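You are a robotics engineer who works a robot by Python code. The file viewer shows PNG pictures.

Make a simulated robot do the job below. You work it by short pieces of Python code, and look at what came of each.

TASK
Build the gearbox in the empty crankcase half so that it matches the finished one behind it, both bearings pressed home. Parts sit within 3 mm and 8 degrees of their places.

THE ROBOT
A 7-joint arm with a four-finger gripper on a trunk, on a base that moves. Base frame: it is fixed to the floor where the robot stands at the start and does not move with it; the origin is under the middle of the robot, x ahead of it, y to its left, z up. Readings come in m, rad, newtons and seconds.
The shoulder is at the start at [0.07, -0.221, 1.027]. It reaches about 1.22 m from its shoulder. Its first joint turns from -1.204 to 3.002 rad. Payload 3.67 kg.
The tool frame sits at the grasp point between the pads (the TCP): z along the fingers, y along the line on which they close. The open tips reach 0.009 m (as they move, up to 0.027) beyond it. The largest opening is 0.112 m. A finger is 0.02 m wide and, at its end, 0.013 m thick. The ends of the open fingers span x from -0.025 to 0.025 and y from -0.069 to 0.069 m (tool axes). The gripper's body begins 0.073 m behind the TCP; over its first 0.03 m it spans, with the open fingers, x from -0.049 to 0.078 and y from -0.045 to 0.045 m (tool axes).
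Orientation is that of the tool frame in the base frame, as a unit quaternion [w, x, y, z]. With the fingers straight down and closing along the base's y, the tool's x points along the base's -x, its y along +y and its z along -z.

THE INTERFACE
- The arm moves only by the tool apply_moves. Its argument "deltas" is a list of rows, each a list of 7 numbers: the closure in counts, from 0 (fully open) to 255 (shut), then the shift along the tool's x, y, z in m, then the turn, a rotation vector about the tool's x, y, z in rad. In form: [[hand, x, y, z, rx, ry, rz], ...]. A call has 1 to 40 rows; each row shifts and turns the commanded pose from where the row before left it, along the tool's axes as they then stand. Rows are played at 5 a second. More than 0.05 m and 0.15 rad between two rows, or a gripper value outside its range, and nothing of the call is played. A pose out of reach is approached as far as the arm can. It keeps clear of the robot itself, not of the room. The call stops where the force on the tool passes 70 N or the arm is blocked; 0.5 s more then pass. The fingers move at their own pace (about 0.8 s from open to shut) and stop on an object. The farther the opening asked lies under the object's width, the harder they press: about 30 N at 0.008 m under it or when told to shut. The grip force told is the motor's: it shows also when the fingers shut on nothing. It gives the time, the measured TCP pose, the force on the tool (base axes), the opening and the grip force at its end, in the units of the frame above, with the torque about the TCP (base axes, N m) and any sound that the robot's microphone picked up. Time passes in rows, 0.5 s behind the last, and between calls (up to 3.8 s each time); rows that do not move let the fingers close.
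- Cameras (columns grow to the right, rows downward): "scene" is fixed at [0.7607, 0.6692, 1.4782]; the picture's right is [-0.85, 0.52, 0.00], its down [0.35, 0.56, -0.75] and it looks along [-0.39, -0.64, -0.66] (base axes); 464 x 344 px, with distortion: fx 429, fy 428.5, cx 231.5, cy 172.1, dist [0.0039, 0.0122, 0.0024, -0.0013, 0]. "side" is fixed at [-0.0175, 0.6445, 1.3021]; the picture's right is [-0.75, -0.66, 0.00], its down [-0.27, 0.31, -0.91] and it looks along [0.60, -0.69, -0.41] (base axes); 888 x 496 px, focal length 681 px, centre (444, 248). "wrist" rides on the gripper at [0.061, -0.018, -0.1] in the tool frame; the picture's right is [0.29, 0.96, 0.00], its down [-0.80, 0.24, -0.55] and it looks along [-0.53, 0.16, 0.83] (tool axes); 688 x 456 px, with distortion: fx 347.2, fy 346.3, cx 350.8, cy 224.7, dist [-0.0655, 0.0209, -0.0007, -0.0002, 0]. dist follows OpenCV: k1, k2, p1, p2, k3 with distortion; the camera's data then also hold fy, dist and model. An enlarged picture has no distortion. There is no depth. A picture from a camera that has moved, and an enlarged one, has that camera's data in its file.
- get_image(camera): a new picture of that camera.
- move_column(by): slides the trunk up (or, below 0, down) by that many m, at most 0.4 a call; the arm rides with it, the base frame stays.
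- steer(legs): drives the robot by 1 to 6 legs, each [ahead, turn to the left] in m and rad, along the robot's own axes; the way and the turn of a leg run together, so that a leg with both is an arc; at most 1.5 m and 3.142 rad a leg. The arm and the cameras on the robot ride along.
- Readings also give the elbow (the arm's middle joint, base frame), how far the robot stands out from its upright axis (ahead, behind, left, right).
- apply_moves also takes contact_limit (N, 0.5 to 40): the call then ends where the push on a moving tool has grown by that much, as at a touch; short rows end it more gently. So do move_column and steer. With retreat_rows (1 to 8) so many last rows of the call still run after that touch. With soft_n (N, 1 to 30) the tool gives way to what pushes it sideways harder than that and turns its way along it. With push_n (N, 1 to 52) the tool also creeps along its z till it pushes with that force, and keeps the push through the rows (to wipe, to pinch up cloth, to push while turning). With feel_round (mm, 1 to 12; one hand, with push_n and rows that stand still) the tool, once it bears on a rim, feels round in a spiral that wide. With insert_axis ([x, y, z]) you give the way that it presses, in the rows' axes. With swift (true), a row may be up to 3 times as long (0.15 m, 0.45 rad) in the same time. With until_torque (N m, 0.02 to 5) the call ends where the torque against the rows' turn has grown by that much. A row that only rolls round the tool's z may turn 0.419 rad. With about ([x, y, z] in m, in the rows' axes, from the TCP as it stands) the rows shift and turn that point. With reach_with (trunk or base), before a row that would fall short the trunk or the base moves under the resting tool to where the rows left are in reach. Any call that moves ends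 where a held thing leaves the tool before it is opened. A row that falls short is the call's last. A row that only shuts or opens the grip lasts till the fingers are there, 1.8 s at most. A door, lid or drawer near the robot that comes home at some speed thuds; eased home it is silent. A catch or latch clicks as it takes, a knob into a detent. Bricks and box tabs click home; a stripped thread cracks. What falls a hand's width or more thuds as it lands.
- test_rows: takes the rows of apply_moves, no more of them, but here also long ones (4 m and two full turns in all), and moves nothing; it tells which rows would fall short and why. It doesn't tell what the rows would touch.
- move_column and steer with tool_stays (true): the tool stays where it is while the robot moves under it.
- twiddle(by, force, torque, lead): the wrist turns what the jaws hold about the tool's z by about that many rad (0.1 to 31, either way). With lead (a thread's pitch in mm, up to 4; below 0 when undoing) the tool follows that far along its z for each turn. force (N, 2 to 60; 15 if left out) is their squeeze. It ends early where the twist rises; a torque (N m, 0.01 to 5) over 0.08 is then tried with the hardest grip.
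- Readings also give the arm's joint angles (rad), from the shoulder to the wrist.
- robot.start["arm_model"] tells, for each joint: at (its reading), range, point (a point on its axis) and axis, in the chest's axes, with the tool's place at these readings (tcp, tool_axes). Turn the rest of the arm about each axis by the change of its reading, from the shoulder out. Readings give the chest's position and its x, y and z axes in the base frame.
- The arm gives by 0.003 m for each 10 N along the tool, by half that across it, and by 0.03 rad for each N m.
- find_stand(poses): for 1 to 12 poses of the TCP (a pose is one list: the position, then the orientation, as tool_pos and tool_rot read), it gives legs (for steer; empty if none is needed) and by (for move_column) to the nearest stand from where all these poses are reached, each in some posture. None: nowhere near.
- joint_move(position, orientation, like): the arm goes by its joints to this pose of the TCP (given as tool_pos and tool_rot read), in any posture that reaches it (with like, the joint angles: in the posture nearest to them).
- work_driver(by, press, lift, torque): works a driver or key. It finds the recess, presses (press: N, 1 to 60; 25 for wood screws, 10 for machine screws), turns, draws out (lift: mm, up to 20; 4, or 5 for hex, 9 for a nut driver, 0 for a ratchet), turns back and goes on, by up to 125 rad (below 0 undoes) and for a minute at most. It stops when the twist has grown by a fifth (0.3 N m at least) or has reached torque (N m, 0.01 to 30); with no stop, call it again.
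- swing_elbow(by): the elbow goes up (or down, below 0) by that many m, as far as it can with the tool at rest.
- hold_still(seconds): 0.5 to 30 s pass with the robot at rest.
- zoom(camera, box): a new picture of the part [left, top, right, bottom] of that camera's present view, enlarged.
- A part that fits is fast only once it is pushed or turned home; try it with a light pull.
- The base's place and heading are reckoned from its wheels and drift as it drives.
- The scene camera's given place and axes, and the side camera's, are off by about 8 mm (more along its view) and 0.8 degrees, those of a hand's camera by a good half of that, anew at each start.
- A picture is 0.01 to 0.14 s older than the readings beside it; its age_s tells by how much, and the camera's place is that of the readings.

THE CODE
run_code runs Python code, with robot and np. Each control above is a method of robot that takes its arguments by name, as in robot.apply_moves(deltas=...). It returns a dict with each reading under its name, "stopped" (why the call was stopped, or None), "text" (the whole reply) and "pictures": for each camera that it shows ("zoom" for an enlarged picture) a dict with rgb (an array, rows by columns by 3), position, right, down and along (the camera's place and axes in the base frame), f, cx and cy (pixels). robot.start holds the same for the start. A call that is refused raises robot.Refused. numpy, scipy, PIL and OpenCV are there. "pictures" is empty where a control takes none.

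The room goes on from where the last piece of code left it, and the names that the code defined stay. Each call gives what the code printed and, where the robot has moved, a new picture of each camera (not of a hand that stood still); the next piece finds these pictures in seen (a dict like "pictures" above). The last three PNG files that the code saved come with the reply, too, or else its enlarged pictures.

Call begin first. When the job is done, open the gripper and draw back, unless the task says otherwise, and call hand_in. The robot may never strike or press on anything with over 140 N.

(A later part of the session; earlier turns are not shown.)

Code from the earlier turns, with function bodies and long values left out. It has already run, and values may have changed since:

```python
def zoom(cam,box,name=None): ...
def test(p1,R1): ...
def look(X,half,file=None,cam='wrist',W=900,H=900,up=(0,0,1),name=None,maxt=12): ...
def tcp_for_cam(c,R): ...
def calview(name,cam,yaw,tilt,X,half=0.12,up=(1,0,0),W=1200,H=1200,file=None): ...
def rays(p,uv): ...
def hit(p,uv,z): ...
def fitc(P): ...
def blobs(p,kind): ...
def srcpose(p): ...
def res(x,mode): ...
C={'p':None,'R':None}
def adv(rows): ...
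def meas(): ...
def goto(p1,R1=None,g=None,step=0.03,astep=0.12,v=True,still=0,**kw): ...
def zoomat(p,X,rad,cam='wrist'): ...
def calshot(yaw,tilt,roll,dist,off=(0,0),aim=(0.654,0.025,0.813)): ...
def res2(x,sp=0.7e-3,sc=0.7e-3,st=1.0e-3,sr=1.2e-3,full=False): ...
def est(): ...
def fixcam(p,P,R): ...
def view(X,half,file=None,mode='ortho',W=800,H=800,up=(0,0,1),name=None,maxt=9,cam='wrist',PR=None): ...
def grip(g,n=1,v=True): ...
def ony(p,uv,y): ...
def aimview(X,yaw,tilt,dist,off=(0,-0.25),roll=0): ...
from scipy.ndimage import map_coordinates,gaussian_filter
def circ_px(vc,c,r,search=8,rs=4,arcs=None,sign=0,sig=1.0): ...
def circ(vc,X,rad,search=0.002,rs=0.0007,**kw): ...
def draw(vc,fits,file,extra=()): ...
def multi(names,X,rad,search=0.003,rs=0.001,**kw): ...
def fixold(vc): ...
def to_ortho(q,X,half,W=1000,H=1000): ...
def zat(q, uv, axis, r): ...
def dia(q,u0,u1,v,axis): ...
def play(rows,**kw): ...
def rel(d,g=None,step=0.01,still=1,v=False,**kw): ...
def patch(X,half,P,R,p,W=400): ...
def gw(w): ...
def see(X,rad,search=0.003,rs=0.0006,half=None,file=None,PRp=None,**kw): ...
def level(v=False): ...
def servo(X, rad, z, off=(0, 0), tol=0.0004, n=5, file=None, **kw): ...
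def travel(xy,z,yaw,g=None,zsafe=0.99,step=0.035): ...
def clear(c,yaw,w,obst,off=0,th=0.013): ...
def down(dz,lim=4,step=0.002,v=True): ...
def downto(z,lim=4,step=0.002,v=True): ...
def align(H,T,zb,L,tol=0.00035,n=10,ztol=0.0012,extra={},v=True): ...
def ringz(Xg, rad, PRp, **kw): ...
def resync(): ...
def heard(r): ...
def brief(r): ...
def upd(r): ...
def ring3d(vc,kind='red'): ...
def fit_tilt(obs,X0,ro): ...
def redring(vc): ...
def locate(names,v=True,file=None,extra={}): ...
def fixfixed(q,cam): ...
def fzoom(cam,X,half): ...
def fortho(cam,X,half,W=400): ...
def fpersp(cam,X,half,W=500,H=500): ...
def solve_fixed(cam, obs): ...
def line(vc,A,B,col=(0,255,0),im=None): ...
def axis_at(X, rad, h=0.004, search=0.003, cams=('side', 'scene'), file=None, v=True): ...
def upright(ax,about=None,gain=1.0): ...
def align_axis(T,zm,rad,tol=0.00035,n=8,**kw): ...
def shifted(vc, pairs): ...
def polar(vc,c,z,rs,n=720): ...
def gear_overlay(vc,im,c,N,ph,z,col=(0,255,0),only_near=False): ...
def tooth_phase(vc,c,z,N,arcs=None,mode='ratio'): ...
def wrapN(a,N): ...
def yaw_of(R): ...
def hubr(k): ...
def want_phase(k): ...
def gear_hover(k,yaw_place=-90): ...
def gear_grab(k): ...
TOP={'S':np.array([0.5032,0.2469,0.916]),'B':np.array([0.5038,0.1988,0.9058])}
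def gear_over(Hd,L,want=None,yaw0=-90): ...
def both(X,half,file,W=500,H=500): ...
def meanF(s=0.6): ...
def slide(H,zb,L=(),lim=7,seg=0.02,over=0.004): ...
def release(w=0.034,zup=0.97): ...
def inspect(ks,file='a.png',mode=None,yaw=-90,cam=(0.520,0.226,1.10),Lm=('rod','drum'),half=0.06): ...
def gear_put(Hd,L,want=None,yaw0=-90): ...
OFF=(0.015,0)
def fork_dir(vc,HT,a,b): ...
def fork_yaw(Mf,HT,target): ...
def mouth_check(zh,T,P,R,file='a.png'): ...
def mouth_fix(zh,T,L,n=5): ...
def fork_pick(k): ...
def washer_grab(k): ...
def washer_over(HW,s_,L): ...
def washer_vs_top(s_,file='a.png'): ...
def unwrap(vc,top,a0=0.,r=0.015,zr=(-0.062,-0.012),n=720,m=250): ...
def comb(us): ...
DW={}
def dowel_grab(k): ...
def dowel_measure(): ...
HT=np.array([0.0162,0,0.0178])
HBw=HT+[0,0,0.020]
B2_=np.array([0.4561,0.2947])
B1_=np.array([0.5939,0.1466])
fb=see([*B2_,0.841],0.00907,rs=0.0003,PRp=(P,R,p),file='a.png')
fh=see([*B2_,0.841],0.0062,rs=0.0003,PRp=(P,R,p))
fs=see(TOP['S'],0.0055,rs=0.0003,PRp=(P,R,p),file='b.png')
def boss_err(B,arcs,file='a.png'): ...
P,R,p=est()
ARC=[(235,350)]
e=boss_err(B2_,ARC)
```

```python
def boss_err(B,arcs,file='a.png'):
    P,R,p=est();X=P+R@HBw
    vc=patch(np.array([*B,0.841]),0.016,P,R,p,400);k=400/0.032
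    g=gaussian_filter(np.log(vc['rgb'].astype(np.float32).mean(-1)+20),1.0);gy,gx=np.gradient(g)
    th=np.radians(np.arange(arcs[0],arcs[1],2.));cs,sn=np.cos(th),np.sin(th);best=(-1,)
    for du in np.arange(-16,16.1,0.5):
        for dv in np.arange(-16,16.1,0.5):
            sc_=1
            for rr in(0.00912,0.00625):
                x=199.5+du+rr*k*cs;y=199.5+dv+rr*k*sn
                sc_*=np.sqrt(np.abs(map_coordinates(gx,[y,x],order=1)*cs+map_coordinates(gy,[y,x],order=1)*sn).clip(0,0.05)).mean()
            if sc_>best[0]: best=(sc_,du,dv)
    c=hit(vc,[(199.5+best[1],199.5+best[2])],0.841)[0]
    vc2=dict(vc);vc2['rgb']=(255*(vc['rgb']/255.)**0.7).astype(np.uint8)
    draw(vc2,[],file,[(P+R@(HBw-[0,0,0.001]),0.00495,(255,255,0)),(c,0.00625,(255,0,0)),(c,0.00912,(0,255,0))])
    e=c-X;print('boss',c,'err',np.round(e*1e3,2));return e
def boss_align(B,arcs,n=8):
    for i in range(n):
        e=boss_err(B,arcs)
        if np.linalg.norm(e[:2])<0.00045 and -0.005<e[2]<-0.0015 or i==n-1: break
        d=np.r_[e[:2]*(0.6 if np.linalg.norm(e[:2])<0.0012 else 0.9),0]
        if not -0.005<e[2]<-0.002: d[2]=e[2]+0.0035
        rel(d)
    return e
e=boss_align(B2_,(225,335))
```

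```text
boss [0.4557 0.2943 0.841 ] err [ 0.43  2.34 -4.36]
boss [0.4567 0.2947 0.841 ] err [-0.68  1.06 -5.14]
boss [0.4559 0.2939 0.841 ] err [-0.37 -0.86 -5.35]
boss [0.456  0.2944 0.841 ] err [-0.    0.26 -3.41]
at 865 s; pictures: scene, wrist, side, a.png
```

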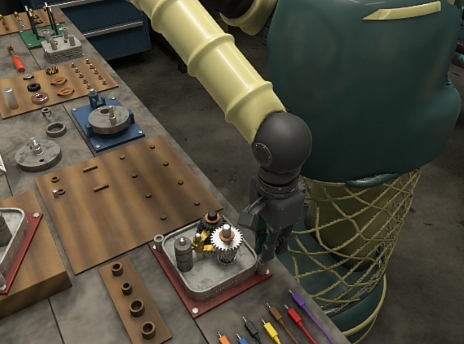

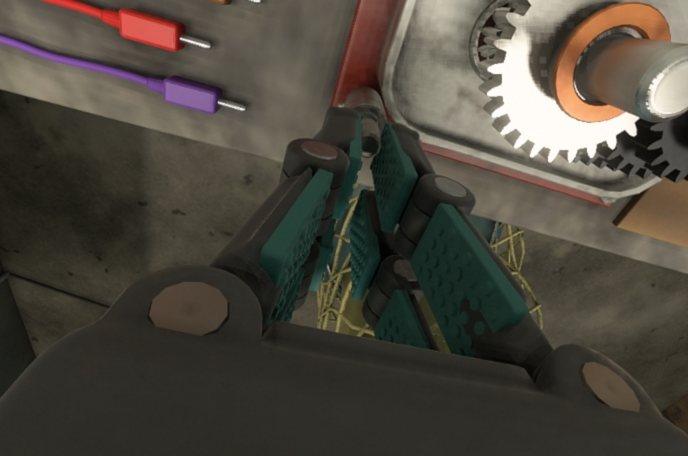

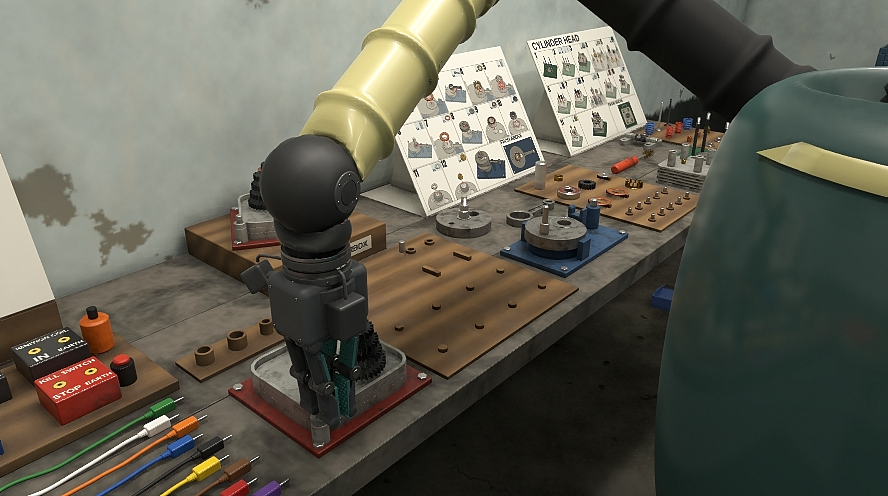

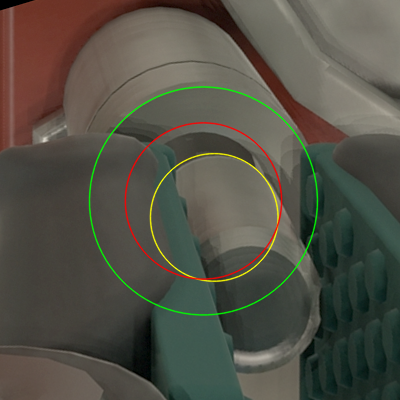

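```python
r=down(0.018,lim=7,step=0.001)
P,R,p=est();print('bottom',P+R@HBw,'tips',P[2]-0.0265,meanF())
both([*B2_,0.845],0.025,'b.png')
```

```text
t 867.6 pos [0.4397, 0.2956, 0.8772] F [1.3, -0.2, 1.9] T [-0.06, -0.08, 0.0] w 0.01 gf 29.7 stop stopped in row 9: the force on the tool changed by as much as was asked; the commanded pose now lies on the row's line, as far along as the tool got []
bottom [0.4553 0.2954 0.8392] tips 0.8504101187286079 [ 2.35 -1.44  1.94]
at 868 s; pictures: scene, wrist, side, b.png
```

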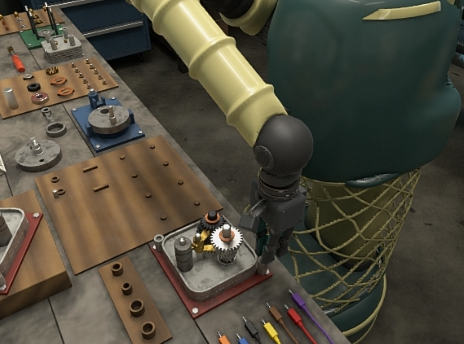

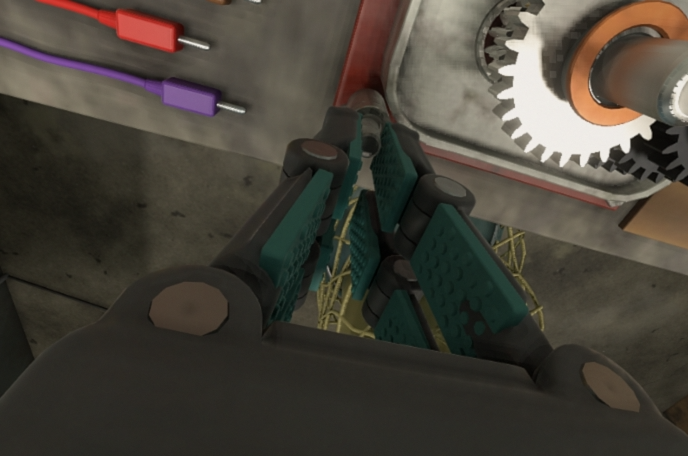

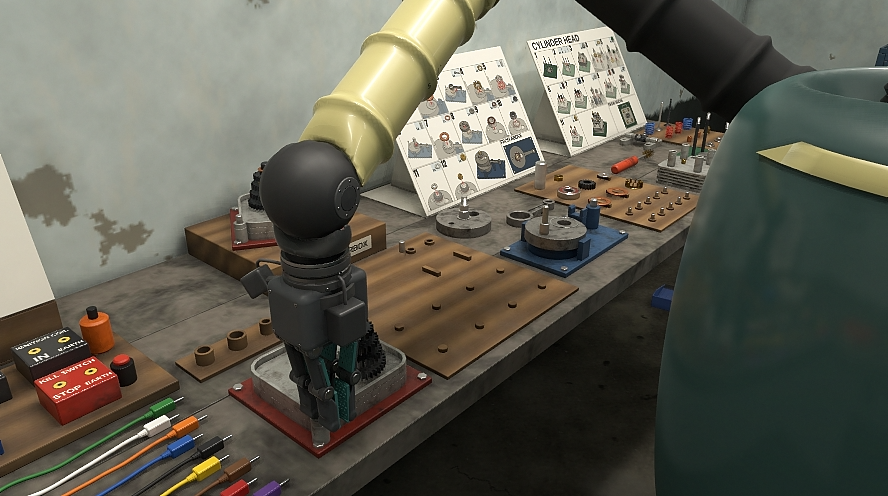

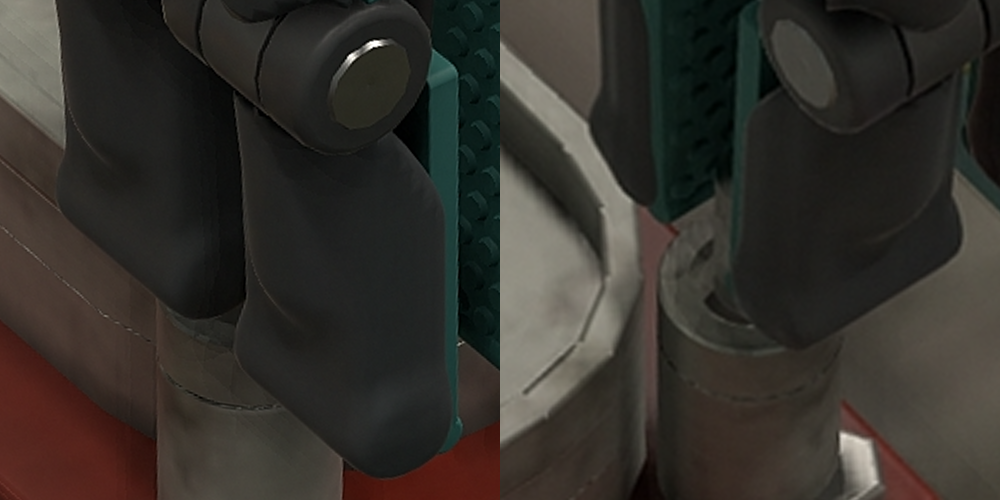

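```python
rel([0.0005,-0.0006,0.001])
P,R,p=est();print('bottom',P+R@HBw, meanF())
r=down(0.011,lim=7,step=0.001)
P,R,p=est();print('bottom',P+R@HBw, meanF())
```

```text
bottom [0.4562 0.2952 0.8395] [0.61 0.01 0.44]
t 871.8 pos [0.4394, 0.2937, 0.8709] F [-1.1, -1.9, 6.3] T [-0.07, -0.02, -0.05] w 0.01 gf 29.5 stop None []
bottom [0.4558 0.2942 0.8334] [-0.82 -1.69  6.33]
at 872 s; pictures: scene, wrist, side
```

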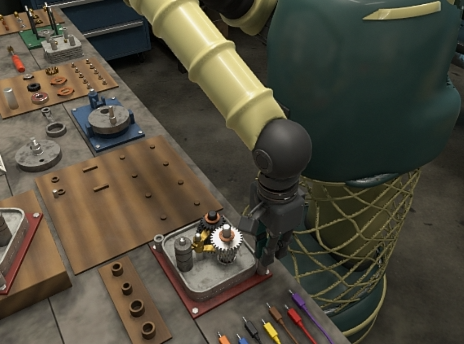

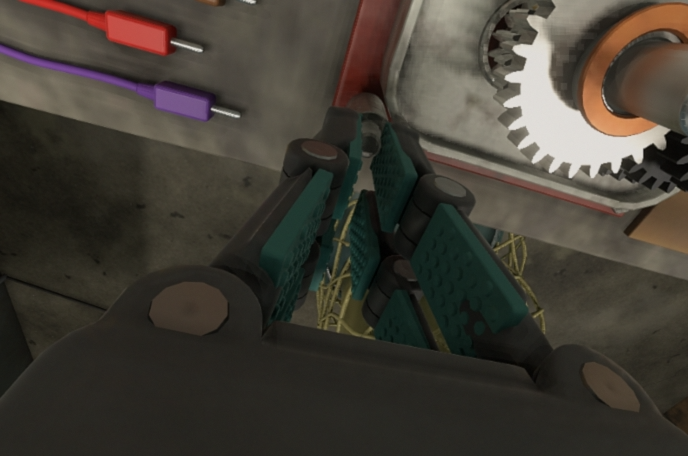

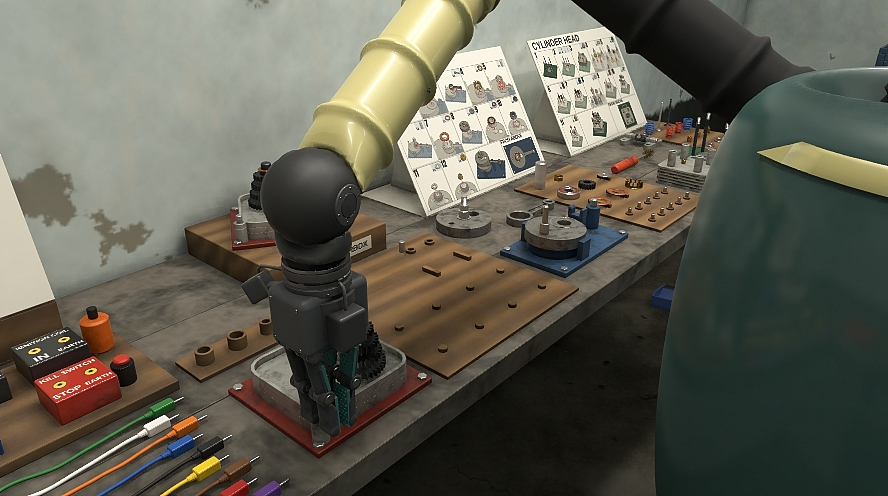

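```python
rel([0.0000,0.0003,0.0])
P,R,p=est();print('bottom',P+R@HBw, meanF(),C['p'])
r=down(0.003,lim=8,step=0.0005)
P,R,p=est();print('bottom',P+R@HBw, meanF(),C['p'])
vc=view(P+R@HBw+[0,0,0.01],0.02,'a.png',W=600,H=600,PR=(P,R))
```

```text
bottom [0.4559 0.2946 0.8333] [-0.76  0.16  7.95] [0.4409 0.2944 0.8669]
t 875.4 pos [0.4399, 0.2942, 0.8709] F [-1.4, -1.4, 1.0] T [-0.05, 0.02, -0.04] w 0.01 gf 29.5 stop stopped in row 6: the force on the tool changed by as much as was asked; the commanded pose now lies on the row's line, as far along as the tool got []
bottom [0.4564 0.2946 0.8334] [-0.33 -1.07  0.52] [0.4409 0.2944 0.8711]
at 876 s; pictures: scene, wrist, side, a.png
```

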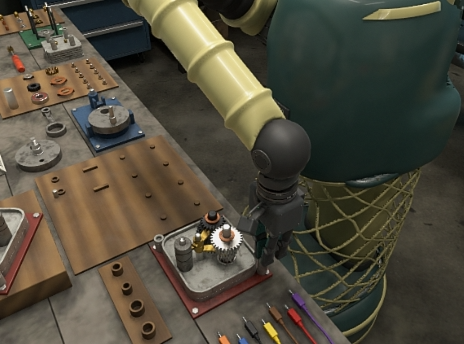

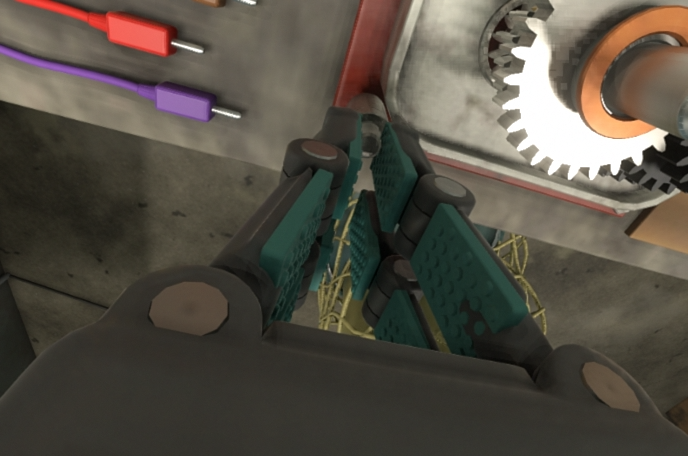

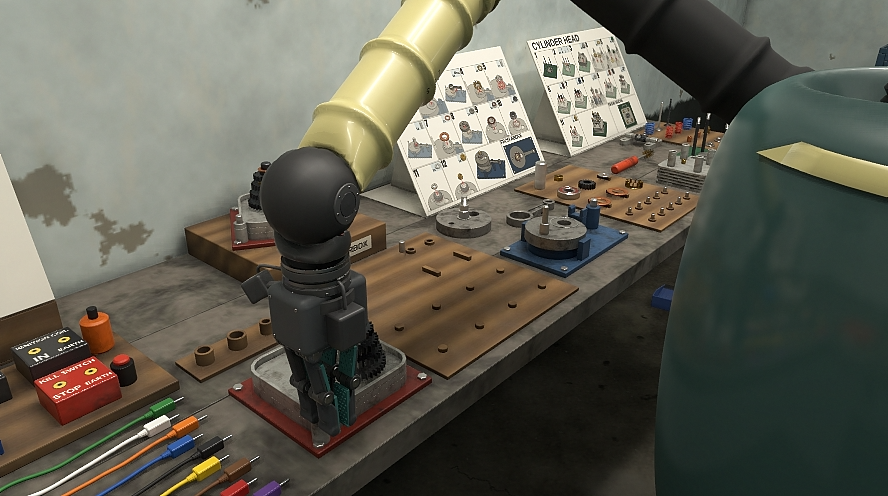

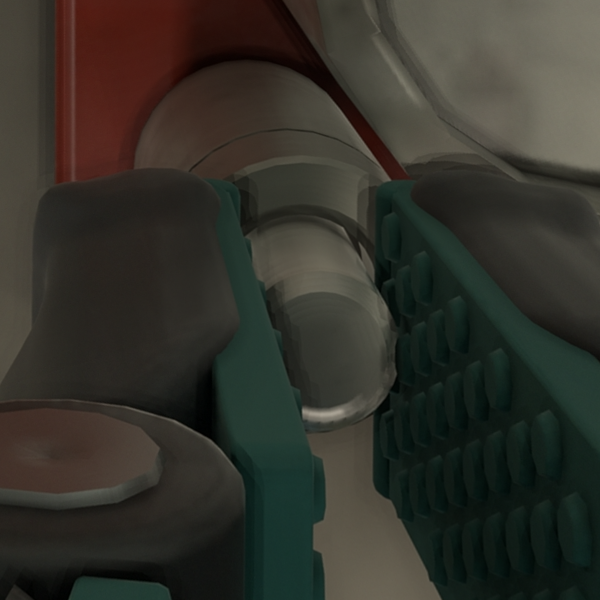

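```python
rel([0,0,0.001])
release(0.022,0.90)
P,R,p=est()
f=see(np.array([*B2_,0.852]),0.004,rs=0.0003,file='a.png');print(f['c'],f['r'],f['fr'])
vc=view(np.array([*B2_,0.845]),0.02,'b.png',W=600,H=600,PR=(P,R))
```

```text
[0.4565 0.2947 0.852 ] 0.004029615870917266 0.9611111111111111
at 880 s; pictures: scene, wrist, side, a.png, b.png
```

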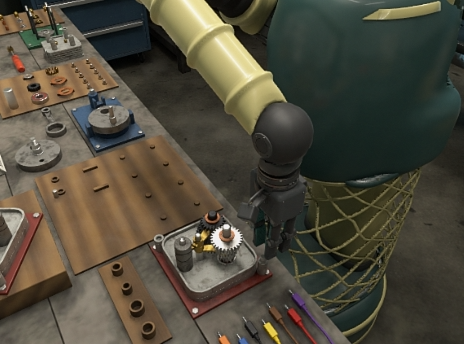

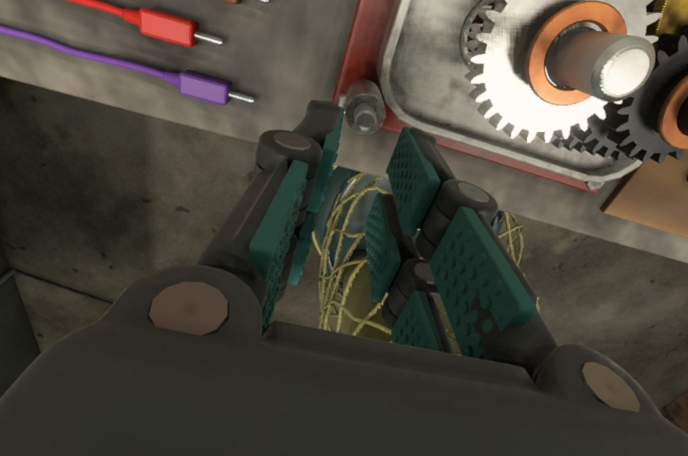

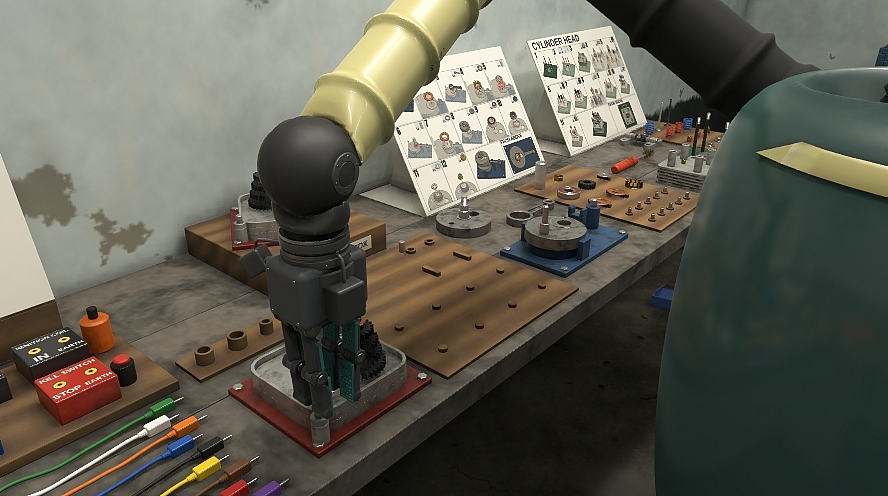

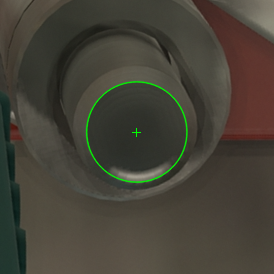

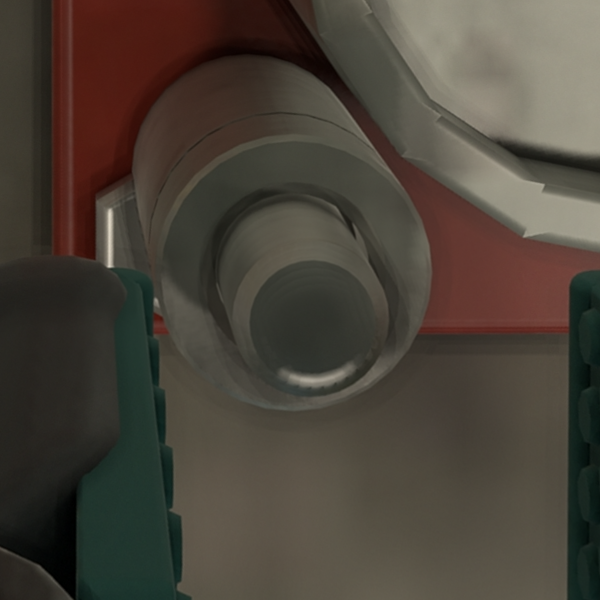

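```python
rel([0,0,0.985-C['p'][2]],step=0.015)
zoom('side',(280,380,370,470),'b.png')
travel(DW['D1'][:2]-[0.015,0],0.885,-180,g=gw(0.024),zsafe=0.985)
f=see(DW['D1'],0.004,rs=0.0005,file='a.png');print(f['c'],f['r'],f['fr'])
```

```text
[ 0.7262 -0.1085  0.826 ] 0.0033737239508672703 1.0
at 886 s; pictures: scene, wrist, side, b.png, a.png
```

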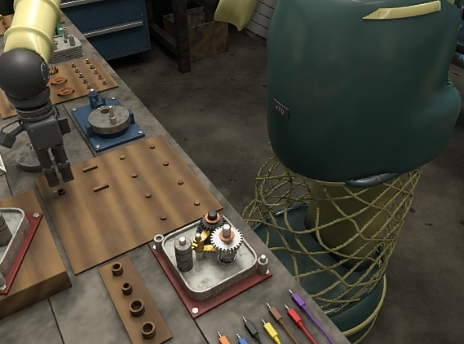

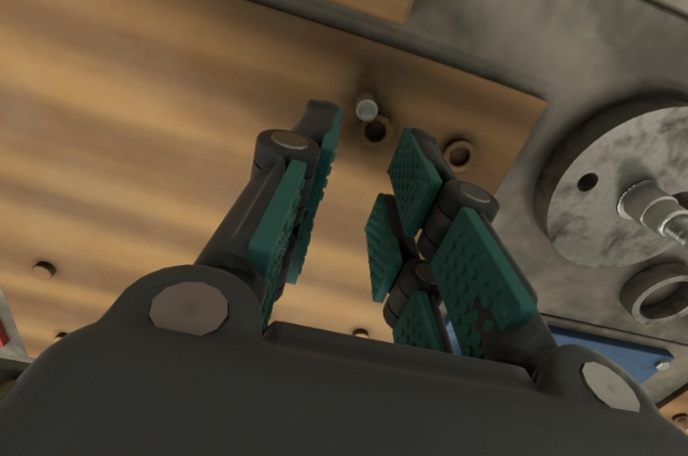

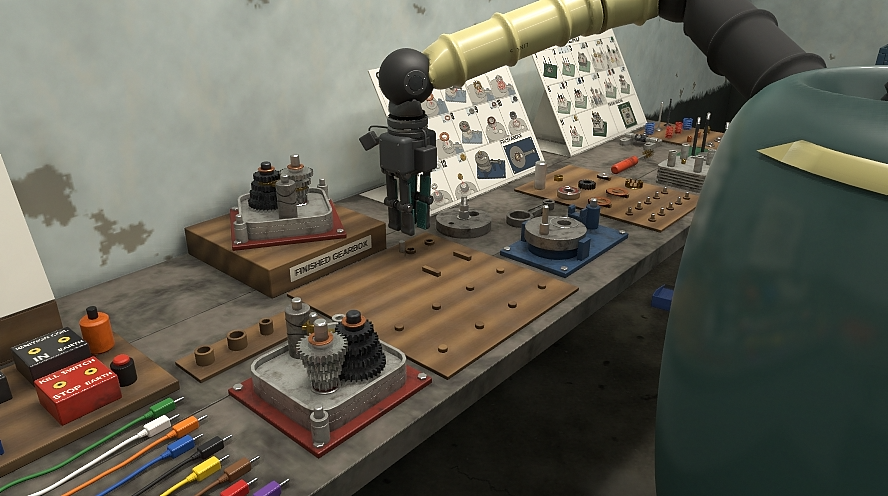

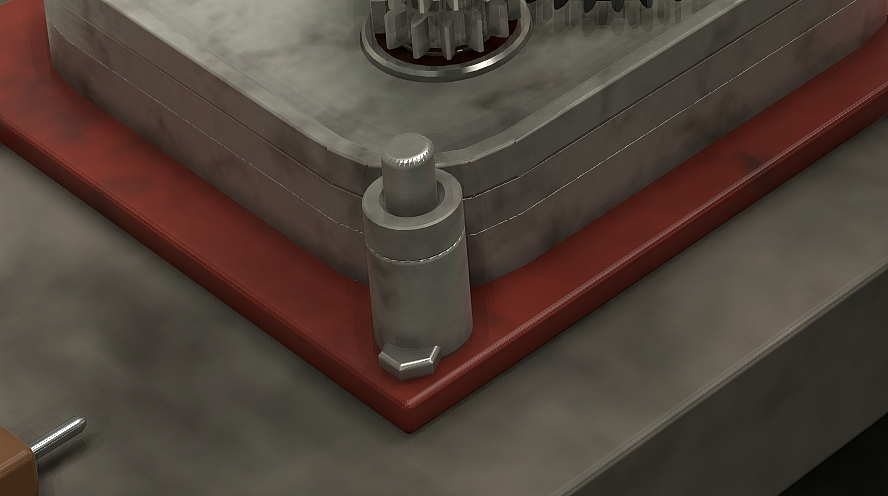

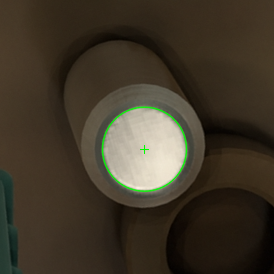

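```python
f=servo(DW['D1'],0.004,0.866,off=OFF,tol=0.0006,rs=0.0005,file='a.png')
print(f['c'],f['tool'])
```

```text
servo [ 0.7262 -0.1085  0.826 ] r 3.37 fr 1.0 err [  3.54  -0.19 -16.87]
 servo [ 0.7272 -0.1089  0.826 ] r 3.56 fr 0.75 err [-0.45 -1.14  0.13]
 servo [ 0.7302 -0.1065  0.826 ] r 4.49 fr 0.62 err [ 4.63  2.69 -1.38]
 servo [ 0.7271 -0.1081  0.826 ] r 3.4 fr 1.0 err [-4.23 -1.34  1.4 ]
 servo [ 0.7267 -0.1078  0.826 ] r 4.38 fr 0.66 err [-1.58  0.12 -1.03]
[ 0.7267 -0.1078  0.826 ] [0.0135 0.     0.041 ]
at 889 s; pictures: scene, wrist, side, a.png
```

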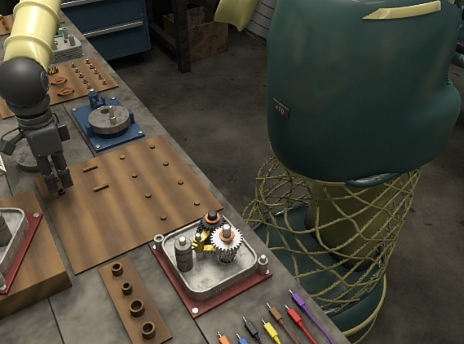

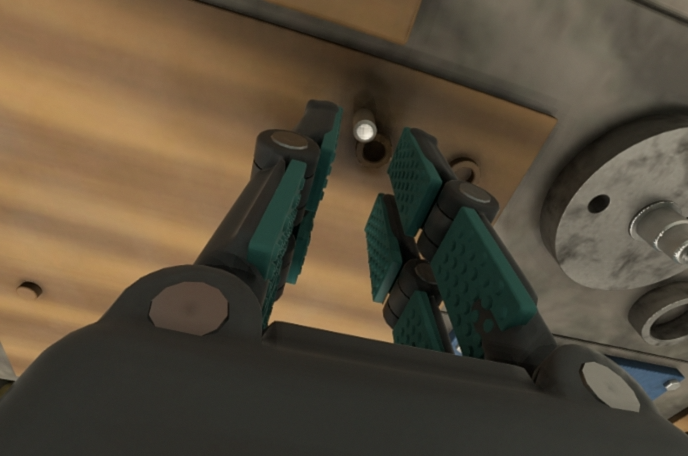

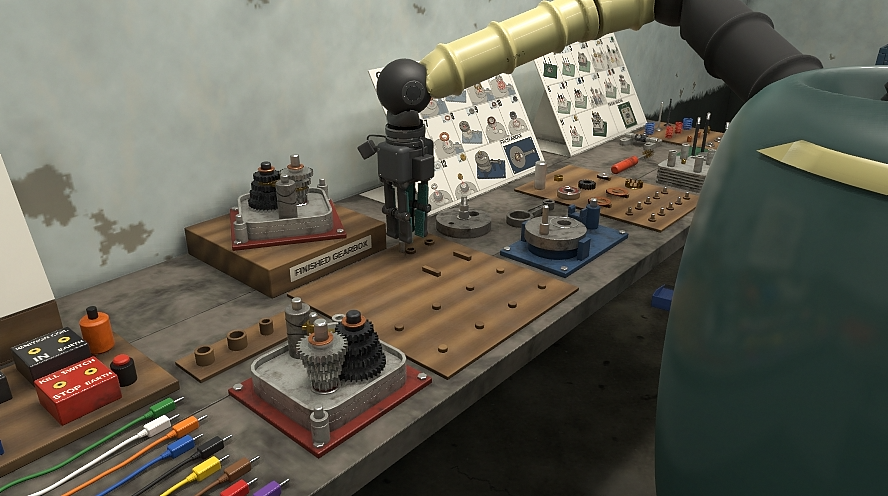

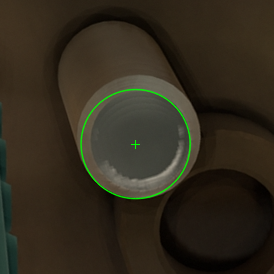

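```python
rel([-0.0008,0,0])
r=downto(0.8442);print(r['stopped'])
f=see(DW['D1'],0.004,rs=0.0003,file='a.png');print(' at',f['c'],f['tool'],round(f['r']*1e3,2),round(f['fr'],2))
P,R,p=est()
vc=view(np.array(DW['D1']),0.025,'b.png',W=600,H=600,PR=(P,R))
```

```text
t 892.1 pos [0.7123, -0.1084, 0.8436] F [-0.6, 1.0, 0.2] T [0.0, -0.04, -0.01] w 0.024 gf 0.1 stop None []
None
 at [ 0.7265 -0.1086  0.826 ] [0.0145 0.0009 0.0176] 3.99 0.95
at 892 s; pictures: scene, wrist, side, a.png, b.png
```

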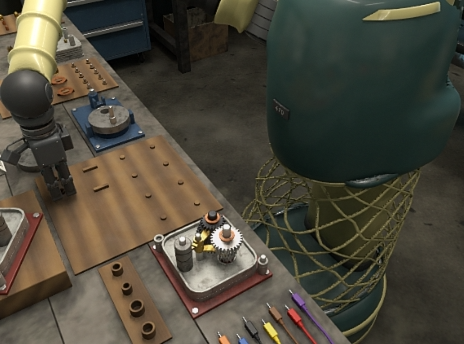

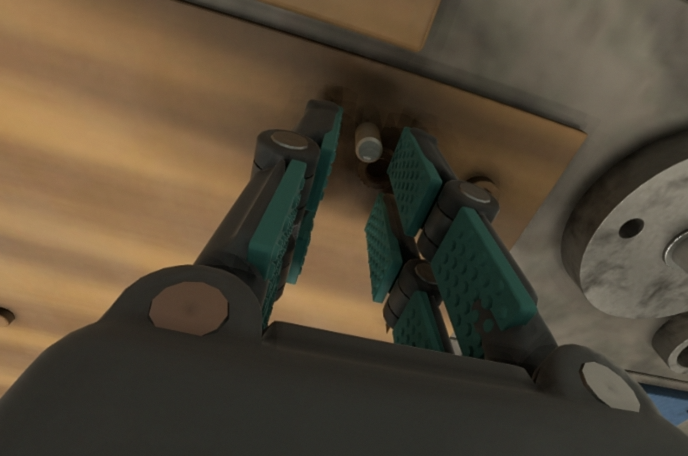

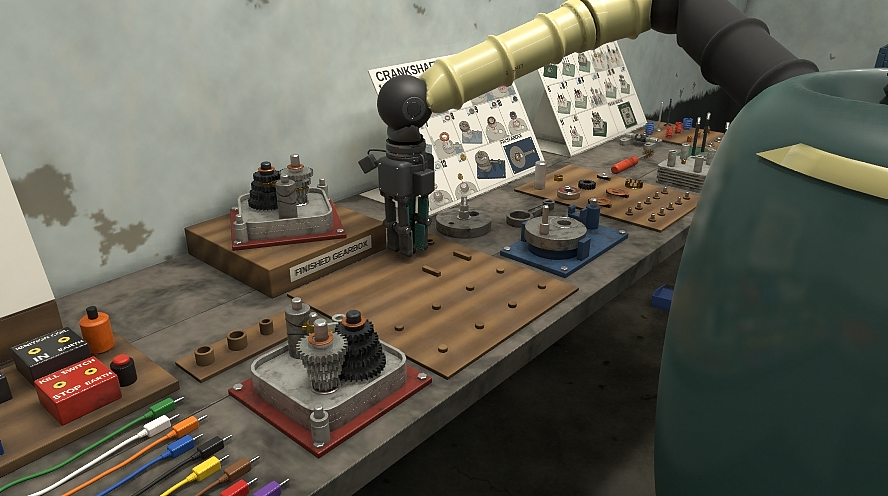

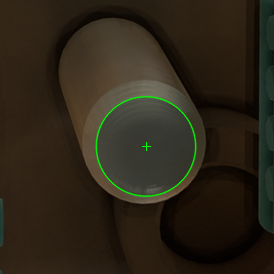

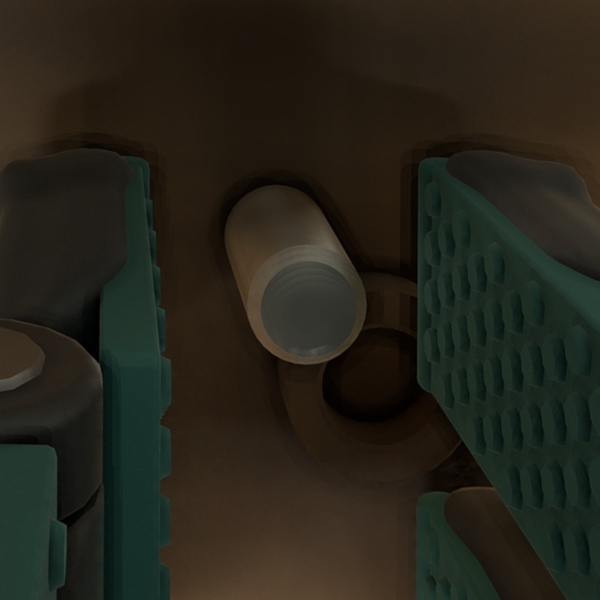

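```python
for i in range(6):
    f=see(DW['D1'],0.004,rs=0.0003,file='a.png');print(' at',f['c'],f['tool'],round(f['r']*1e3,2),round(f['fr'],2))
    if abs(f['tool'][1])<0.0004 and abs(f['tool'][0]-0.015)<0.0015 and 0.0178<f['tool'][2]<0.0195: break
    d=f['R']@np.array([f['tool'][0]-0.015,f['tool'][1],0])*0.7
    d[2]=(0.0186-f['tool'][2])*0.7
    rel(d)
print(f['tool'])
```

```text
at [ 0.7265 -0.1086  0.826 ] [0.0145 0.0009 0.0176] 3.99 0.95
 at [ 0.7249 -0.1092  0.826 ] [ 0.0149 -0.0002  0.0185] 3.99 0.98
[ 0.0149 -0.0002  0.0185]
at 893 s; pictures: scene, wrist, side, a.png
```

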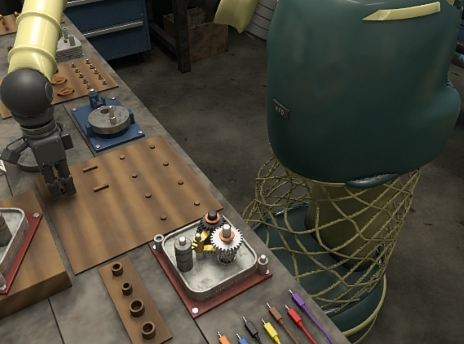

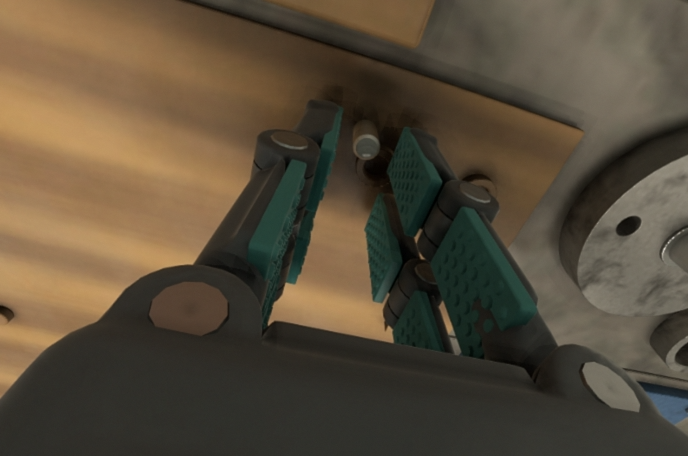

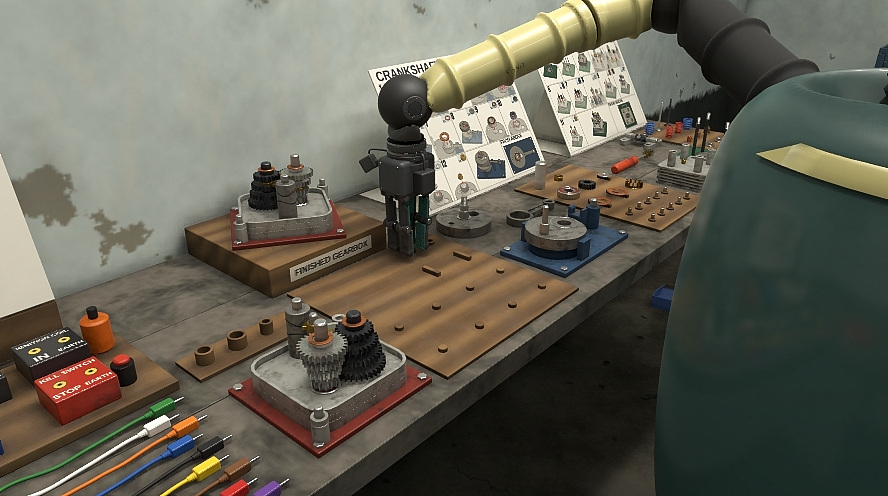

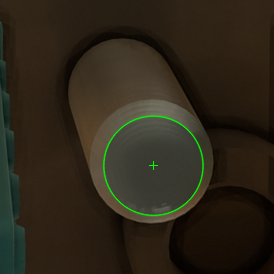

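```python
grip(gw(0.016),2,v=False)
r=grip(255,3)
f=see(DW['D1'],0.004,rs=0.0003,file='a.png');print('gripped',f['tool'],f['r'],f['fr']);HTg=f['tool'].copy()
rel([0,0,0.025],step=0.004,v=True)
P,R,p=est()
HT=np.array([HTg[0],0,0.0185]);HBw=HT+[0,0,0.020]
vc=view(P+R@HT+[0,0,-0.008],0.018,'b.png',W=600,H=600,PR=(P,R))
vc2=dict(vc);vc2['rgb']=(255*(vc['rgb']/255.)**0.6).astype(np.uint8)
draw(vc2,[],'b.png',[(P+R@(HBw-[0,0,0.001]),0.00495,(0,255,0)),(P+R@HT,0.004,(255,0,0))])
```

```text
t 894.4 pos [0.7106, -0.1095, 0.844] F [0.8, -0.4, 0.2] T [0.02, 0.0, -0.03] w 0.01 gf 29.8 stop None []
gripped [0.0159 0.0017 0.0179] 0.004239008252093842 0.6166666666666667
t 896.1 pos [0.7119, -0.1092, 0.8697] F [0.2, -0.3, -0.8] T [-0.01, -0.03, -0.02] w 0.01 gf 29.6 stop None []
at 896 s; pictures: scene, wrist, side, a.png, b.png
```

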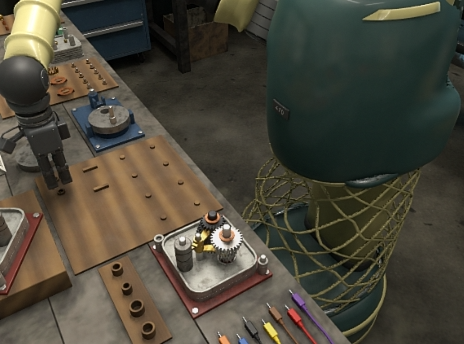

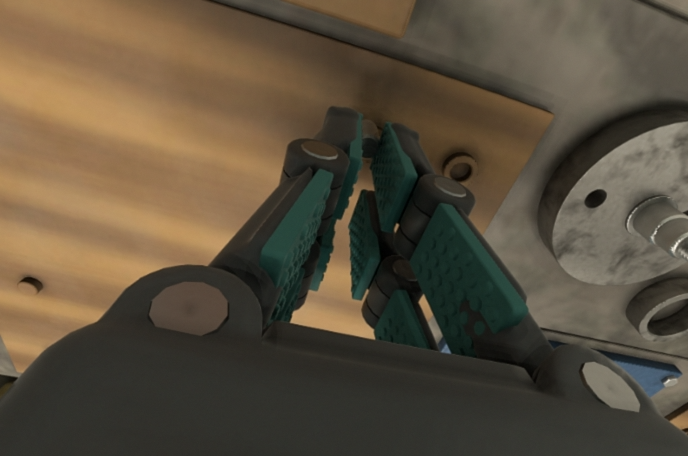

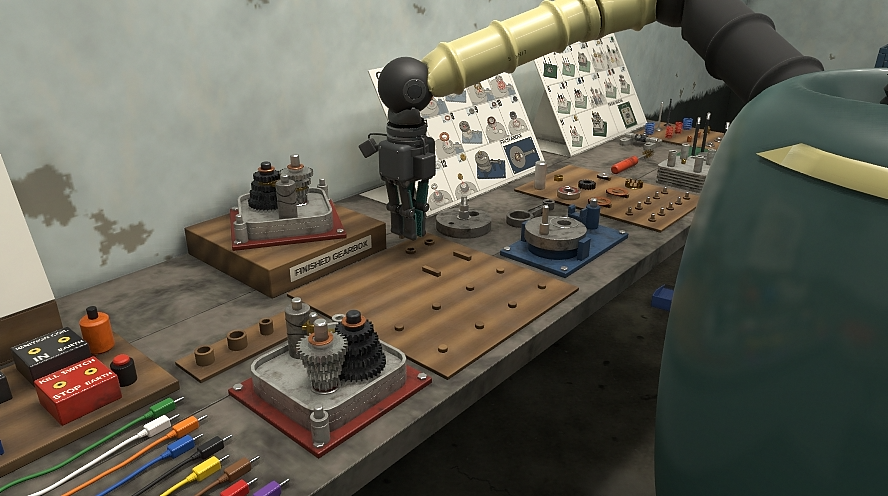

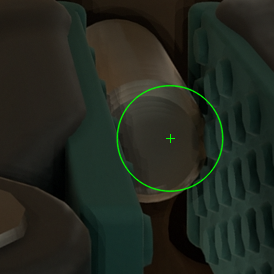

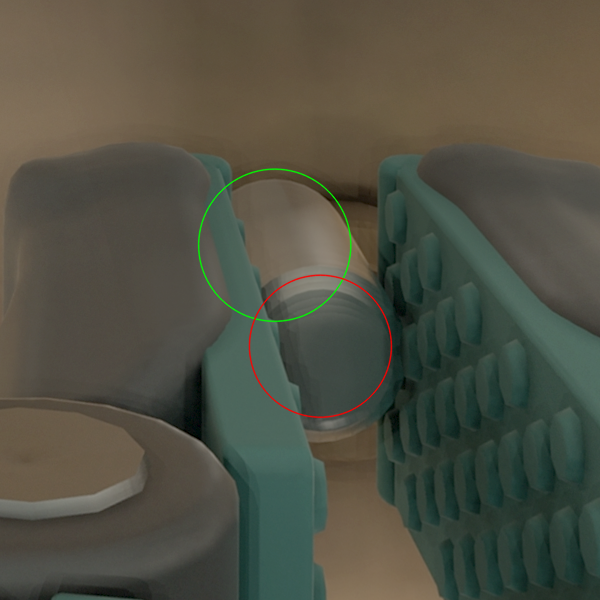

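```python
HT=np.array([0.0151,0,0.0183]);HBw=HT+[0,0,0.020]
travel(np.array(B1_)-[HT[0],0],0.841+0.012+HBw[2],-180,zsafe=0.985)
e=boss_err(B1_,(225,335))
P,R,p=est();print(P+R@HBw)
```

```text
boss [0.5939 0.1466 0.841 ] err [  3.22   0.9  -10.04]
[0.5906 0.1457 0.851 ]
at 901 s; pictures: scene, wrist, side, a.png
```

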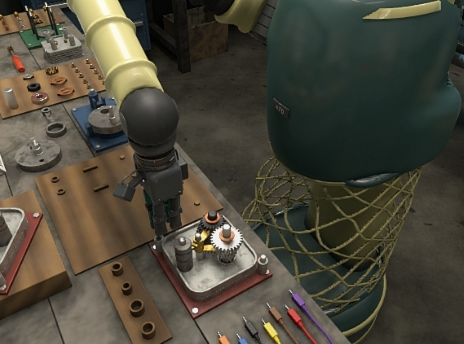

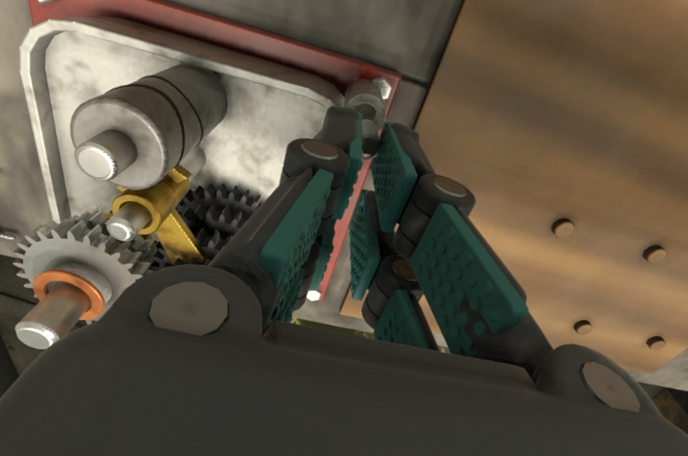

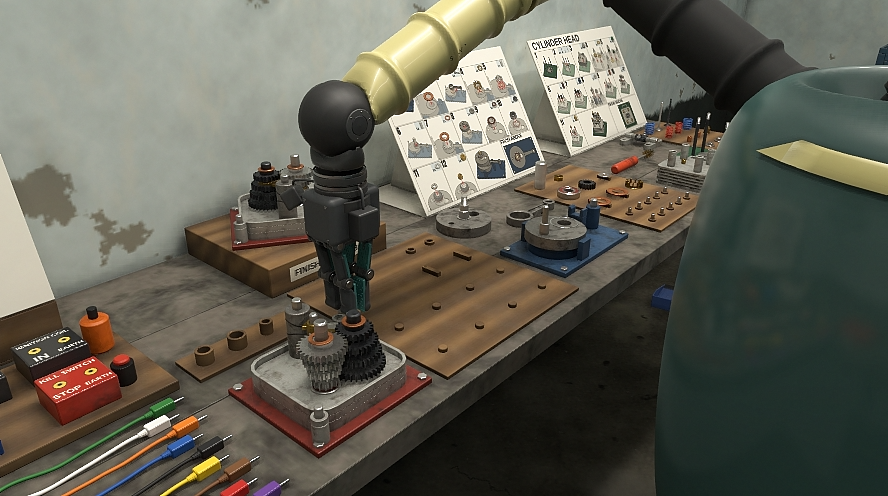

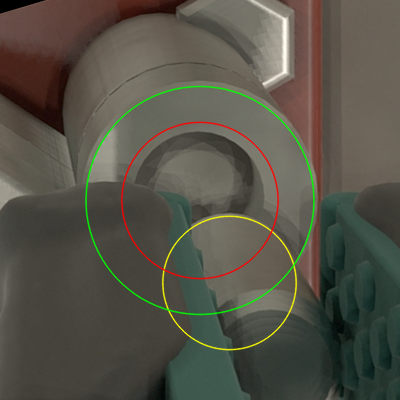

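```python
e=boss_align(B1_,(225,335))
P,R,p=est();print(P+R@HBw)
```

```text
boss [0.5939 0.1466 0.841 ] err [  3.22   0.9  -10.04]
boss [0.594  0.1464 0.841 ] err [-1.21  0.28 -5.48]
boss [0.5934 0.147  0.841 ] err [ 0.68 -0.16 -2.44]
boss [0.5939 0.1455 0.841 ] err [-0.55 -0.63 -3.61]
boss [0.5935 0.1456 0.841 ] err [-0.88 -0.52 -3.45]
boss [0.5943 0.1469 0.841 ] err [-0.02 -0.91 -2.94]
boss [0.5941 0.147  0.841 ] err [-0.24 -0.7  -2.74]
boss [0.5946 0.1469 0.841 ] err [ 0.73  1.32 -1.53]
[0.5938 0.1456 0.8425]
at 905 s; pictures: scene, wrist, side, a.png
```

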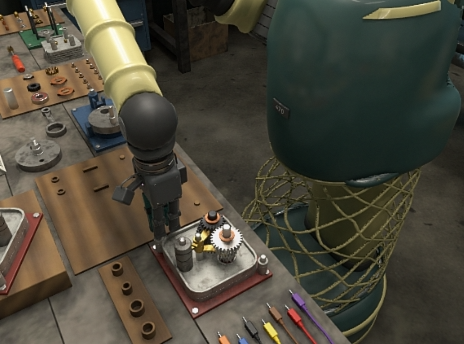

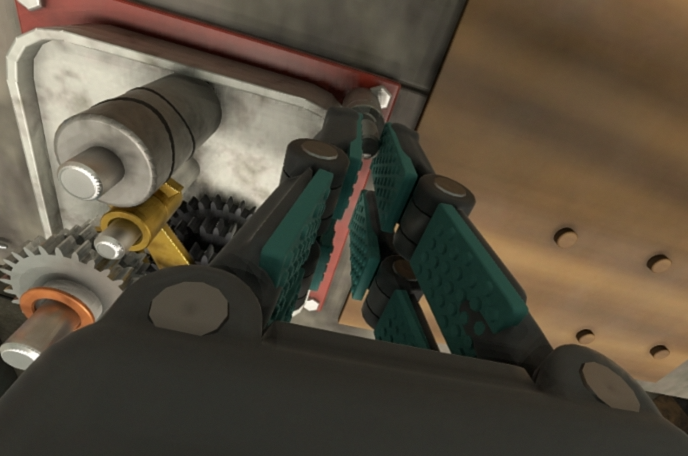

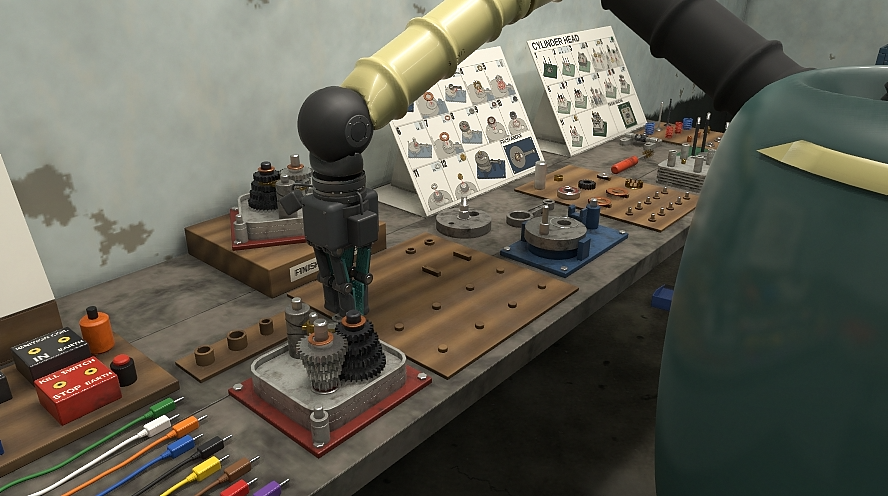

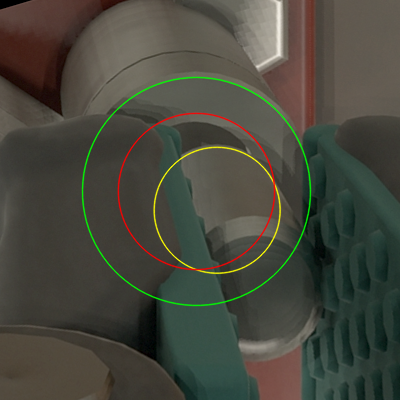

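```python
rel([0.0003,0.0008,0.0003])
e=boss_err(B1_,(225,335))
r=down(0.011,lim=6,step=0.001)
P,R,p=est();print('bottom',P+R@HBw, meanF(),C['p'])
```

```text
boss [0.5948 0.1465 0.841 ] err [-0.34  0.55 -3.34]
t 908.3 pos [0.5787, 0.1475, 0.8713] F [-0.6, 0.4, 0.2] T [0.01, 0.01, -0.01] w 0.01 gf 29.6 stop None []
bottom [0.5938 0.1475 0.8334] [-0.22  0.19 -0.17] [0.5803 0.1467 0.8721]
at 909 s; pictures: scene, wrist, side, a.png
```

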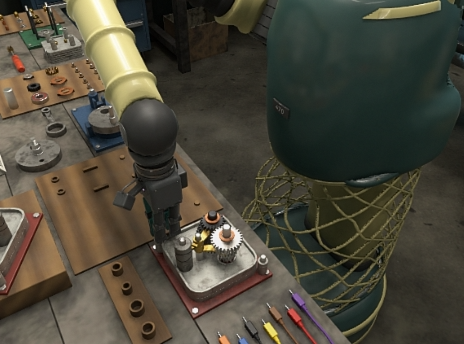

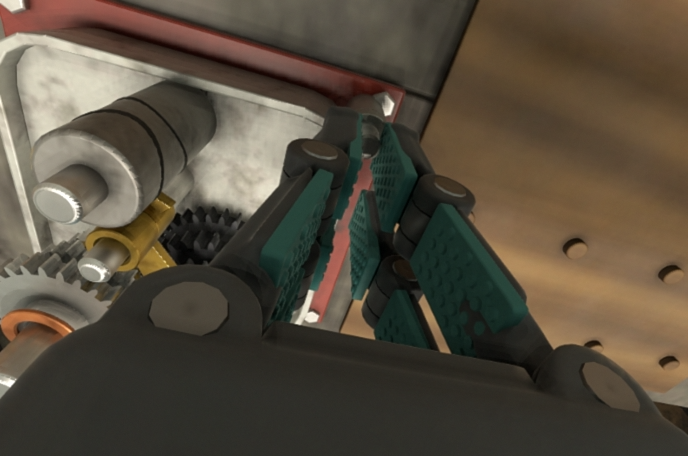

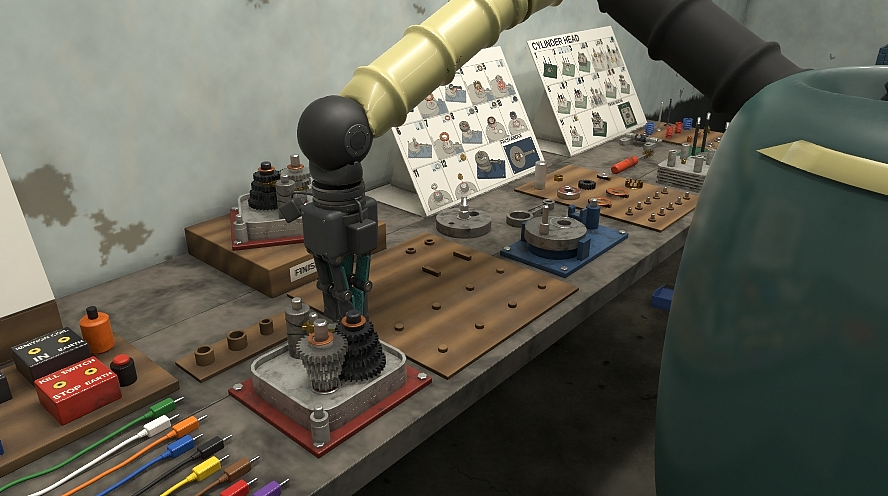

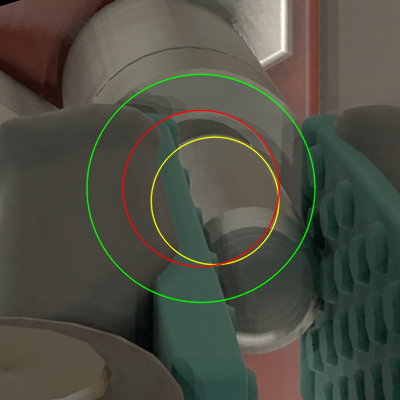

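```python
r=down(0.007,lim=7,step=0.0007)
P,R,p=est();print('bottom',P+R@HBw, meanF(),C['p'])
```

```text
t 910.8 pos [0.5785, 0.1473, 0.8708] F [0.1, 0.1, 0.9] T [-0.01, -0.03, -0.01] w 0.01 gf 29.7 stop stopped in row 7: the force on the tool changed by as much as was asked; the commanded pose now lies on the row's line, as far along as the tool got []
bottom [0.5936 0.1473 0.8329] [ 0.29 -0.01  0.89] [0.5803 0.1467 0.8712]
at 911 s; pictures: scene, wrist, side
```

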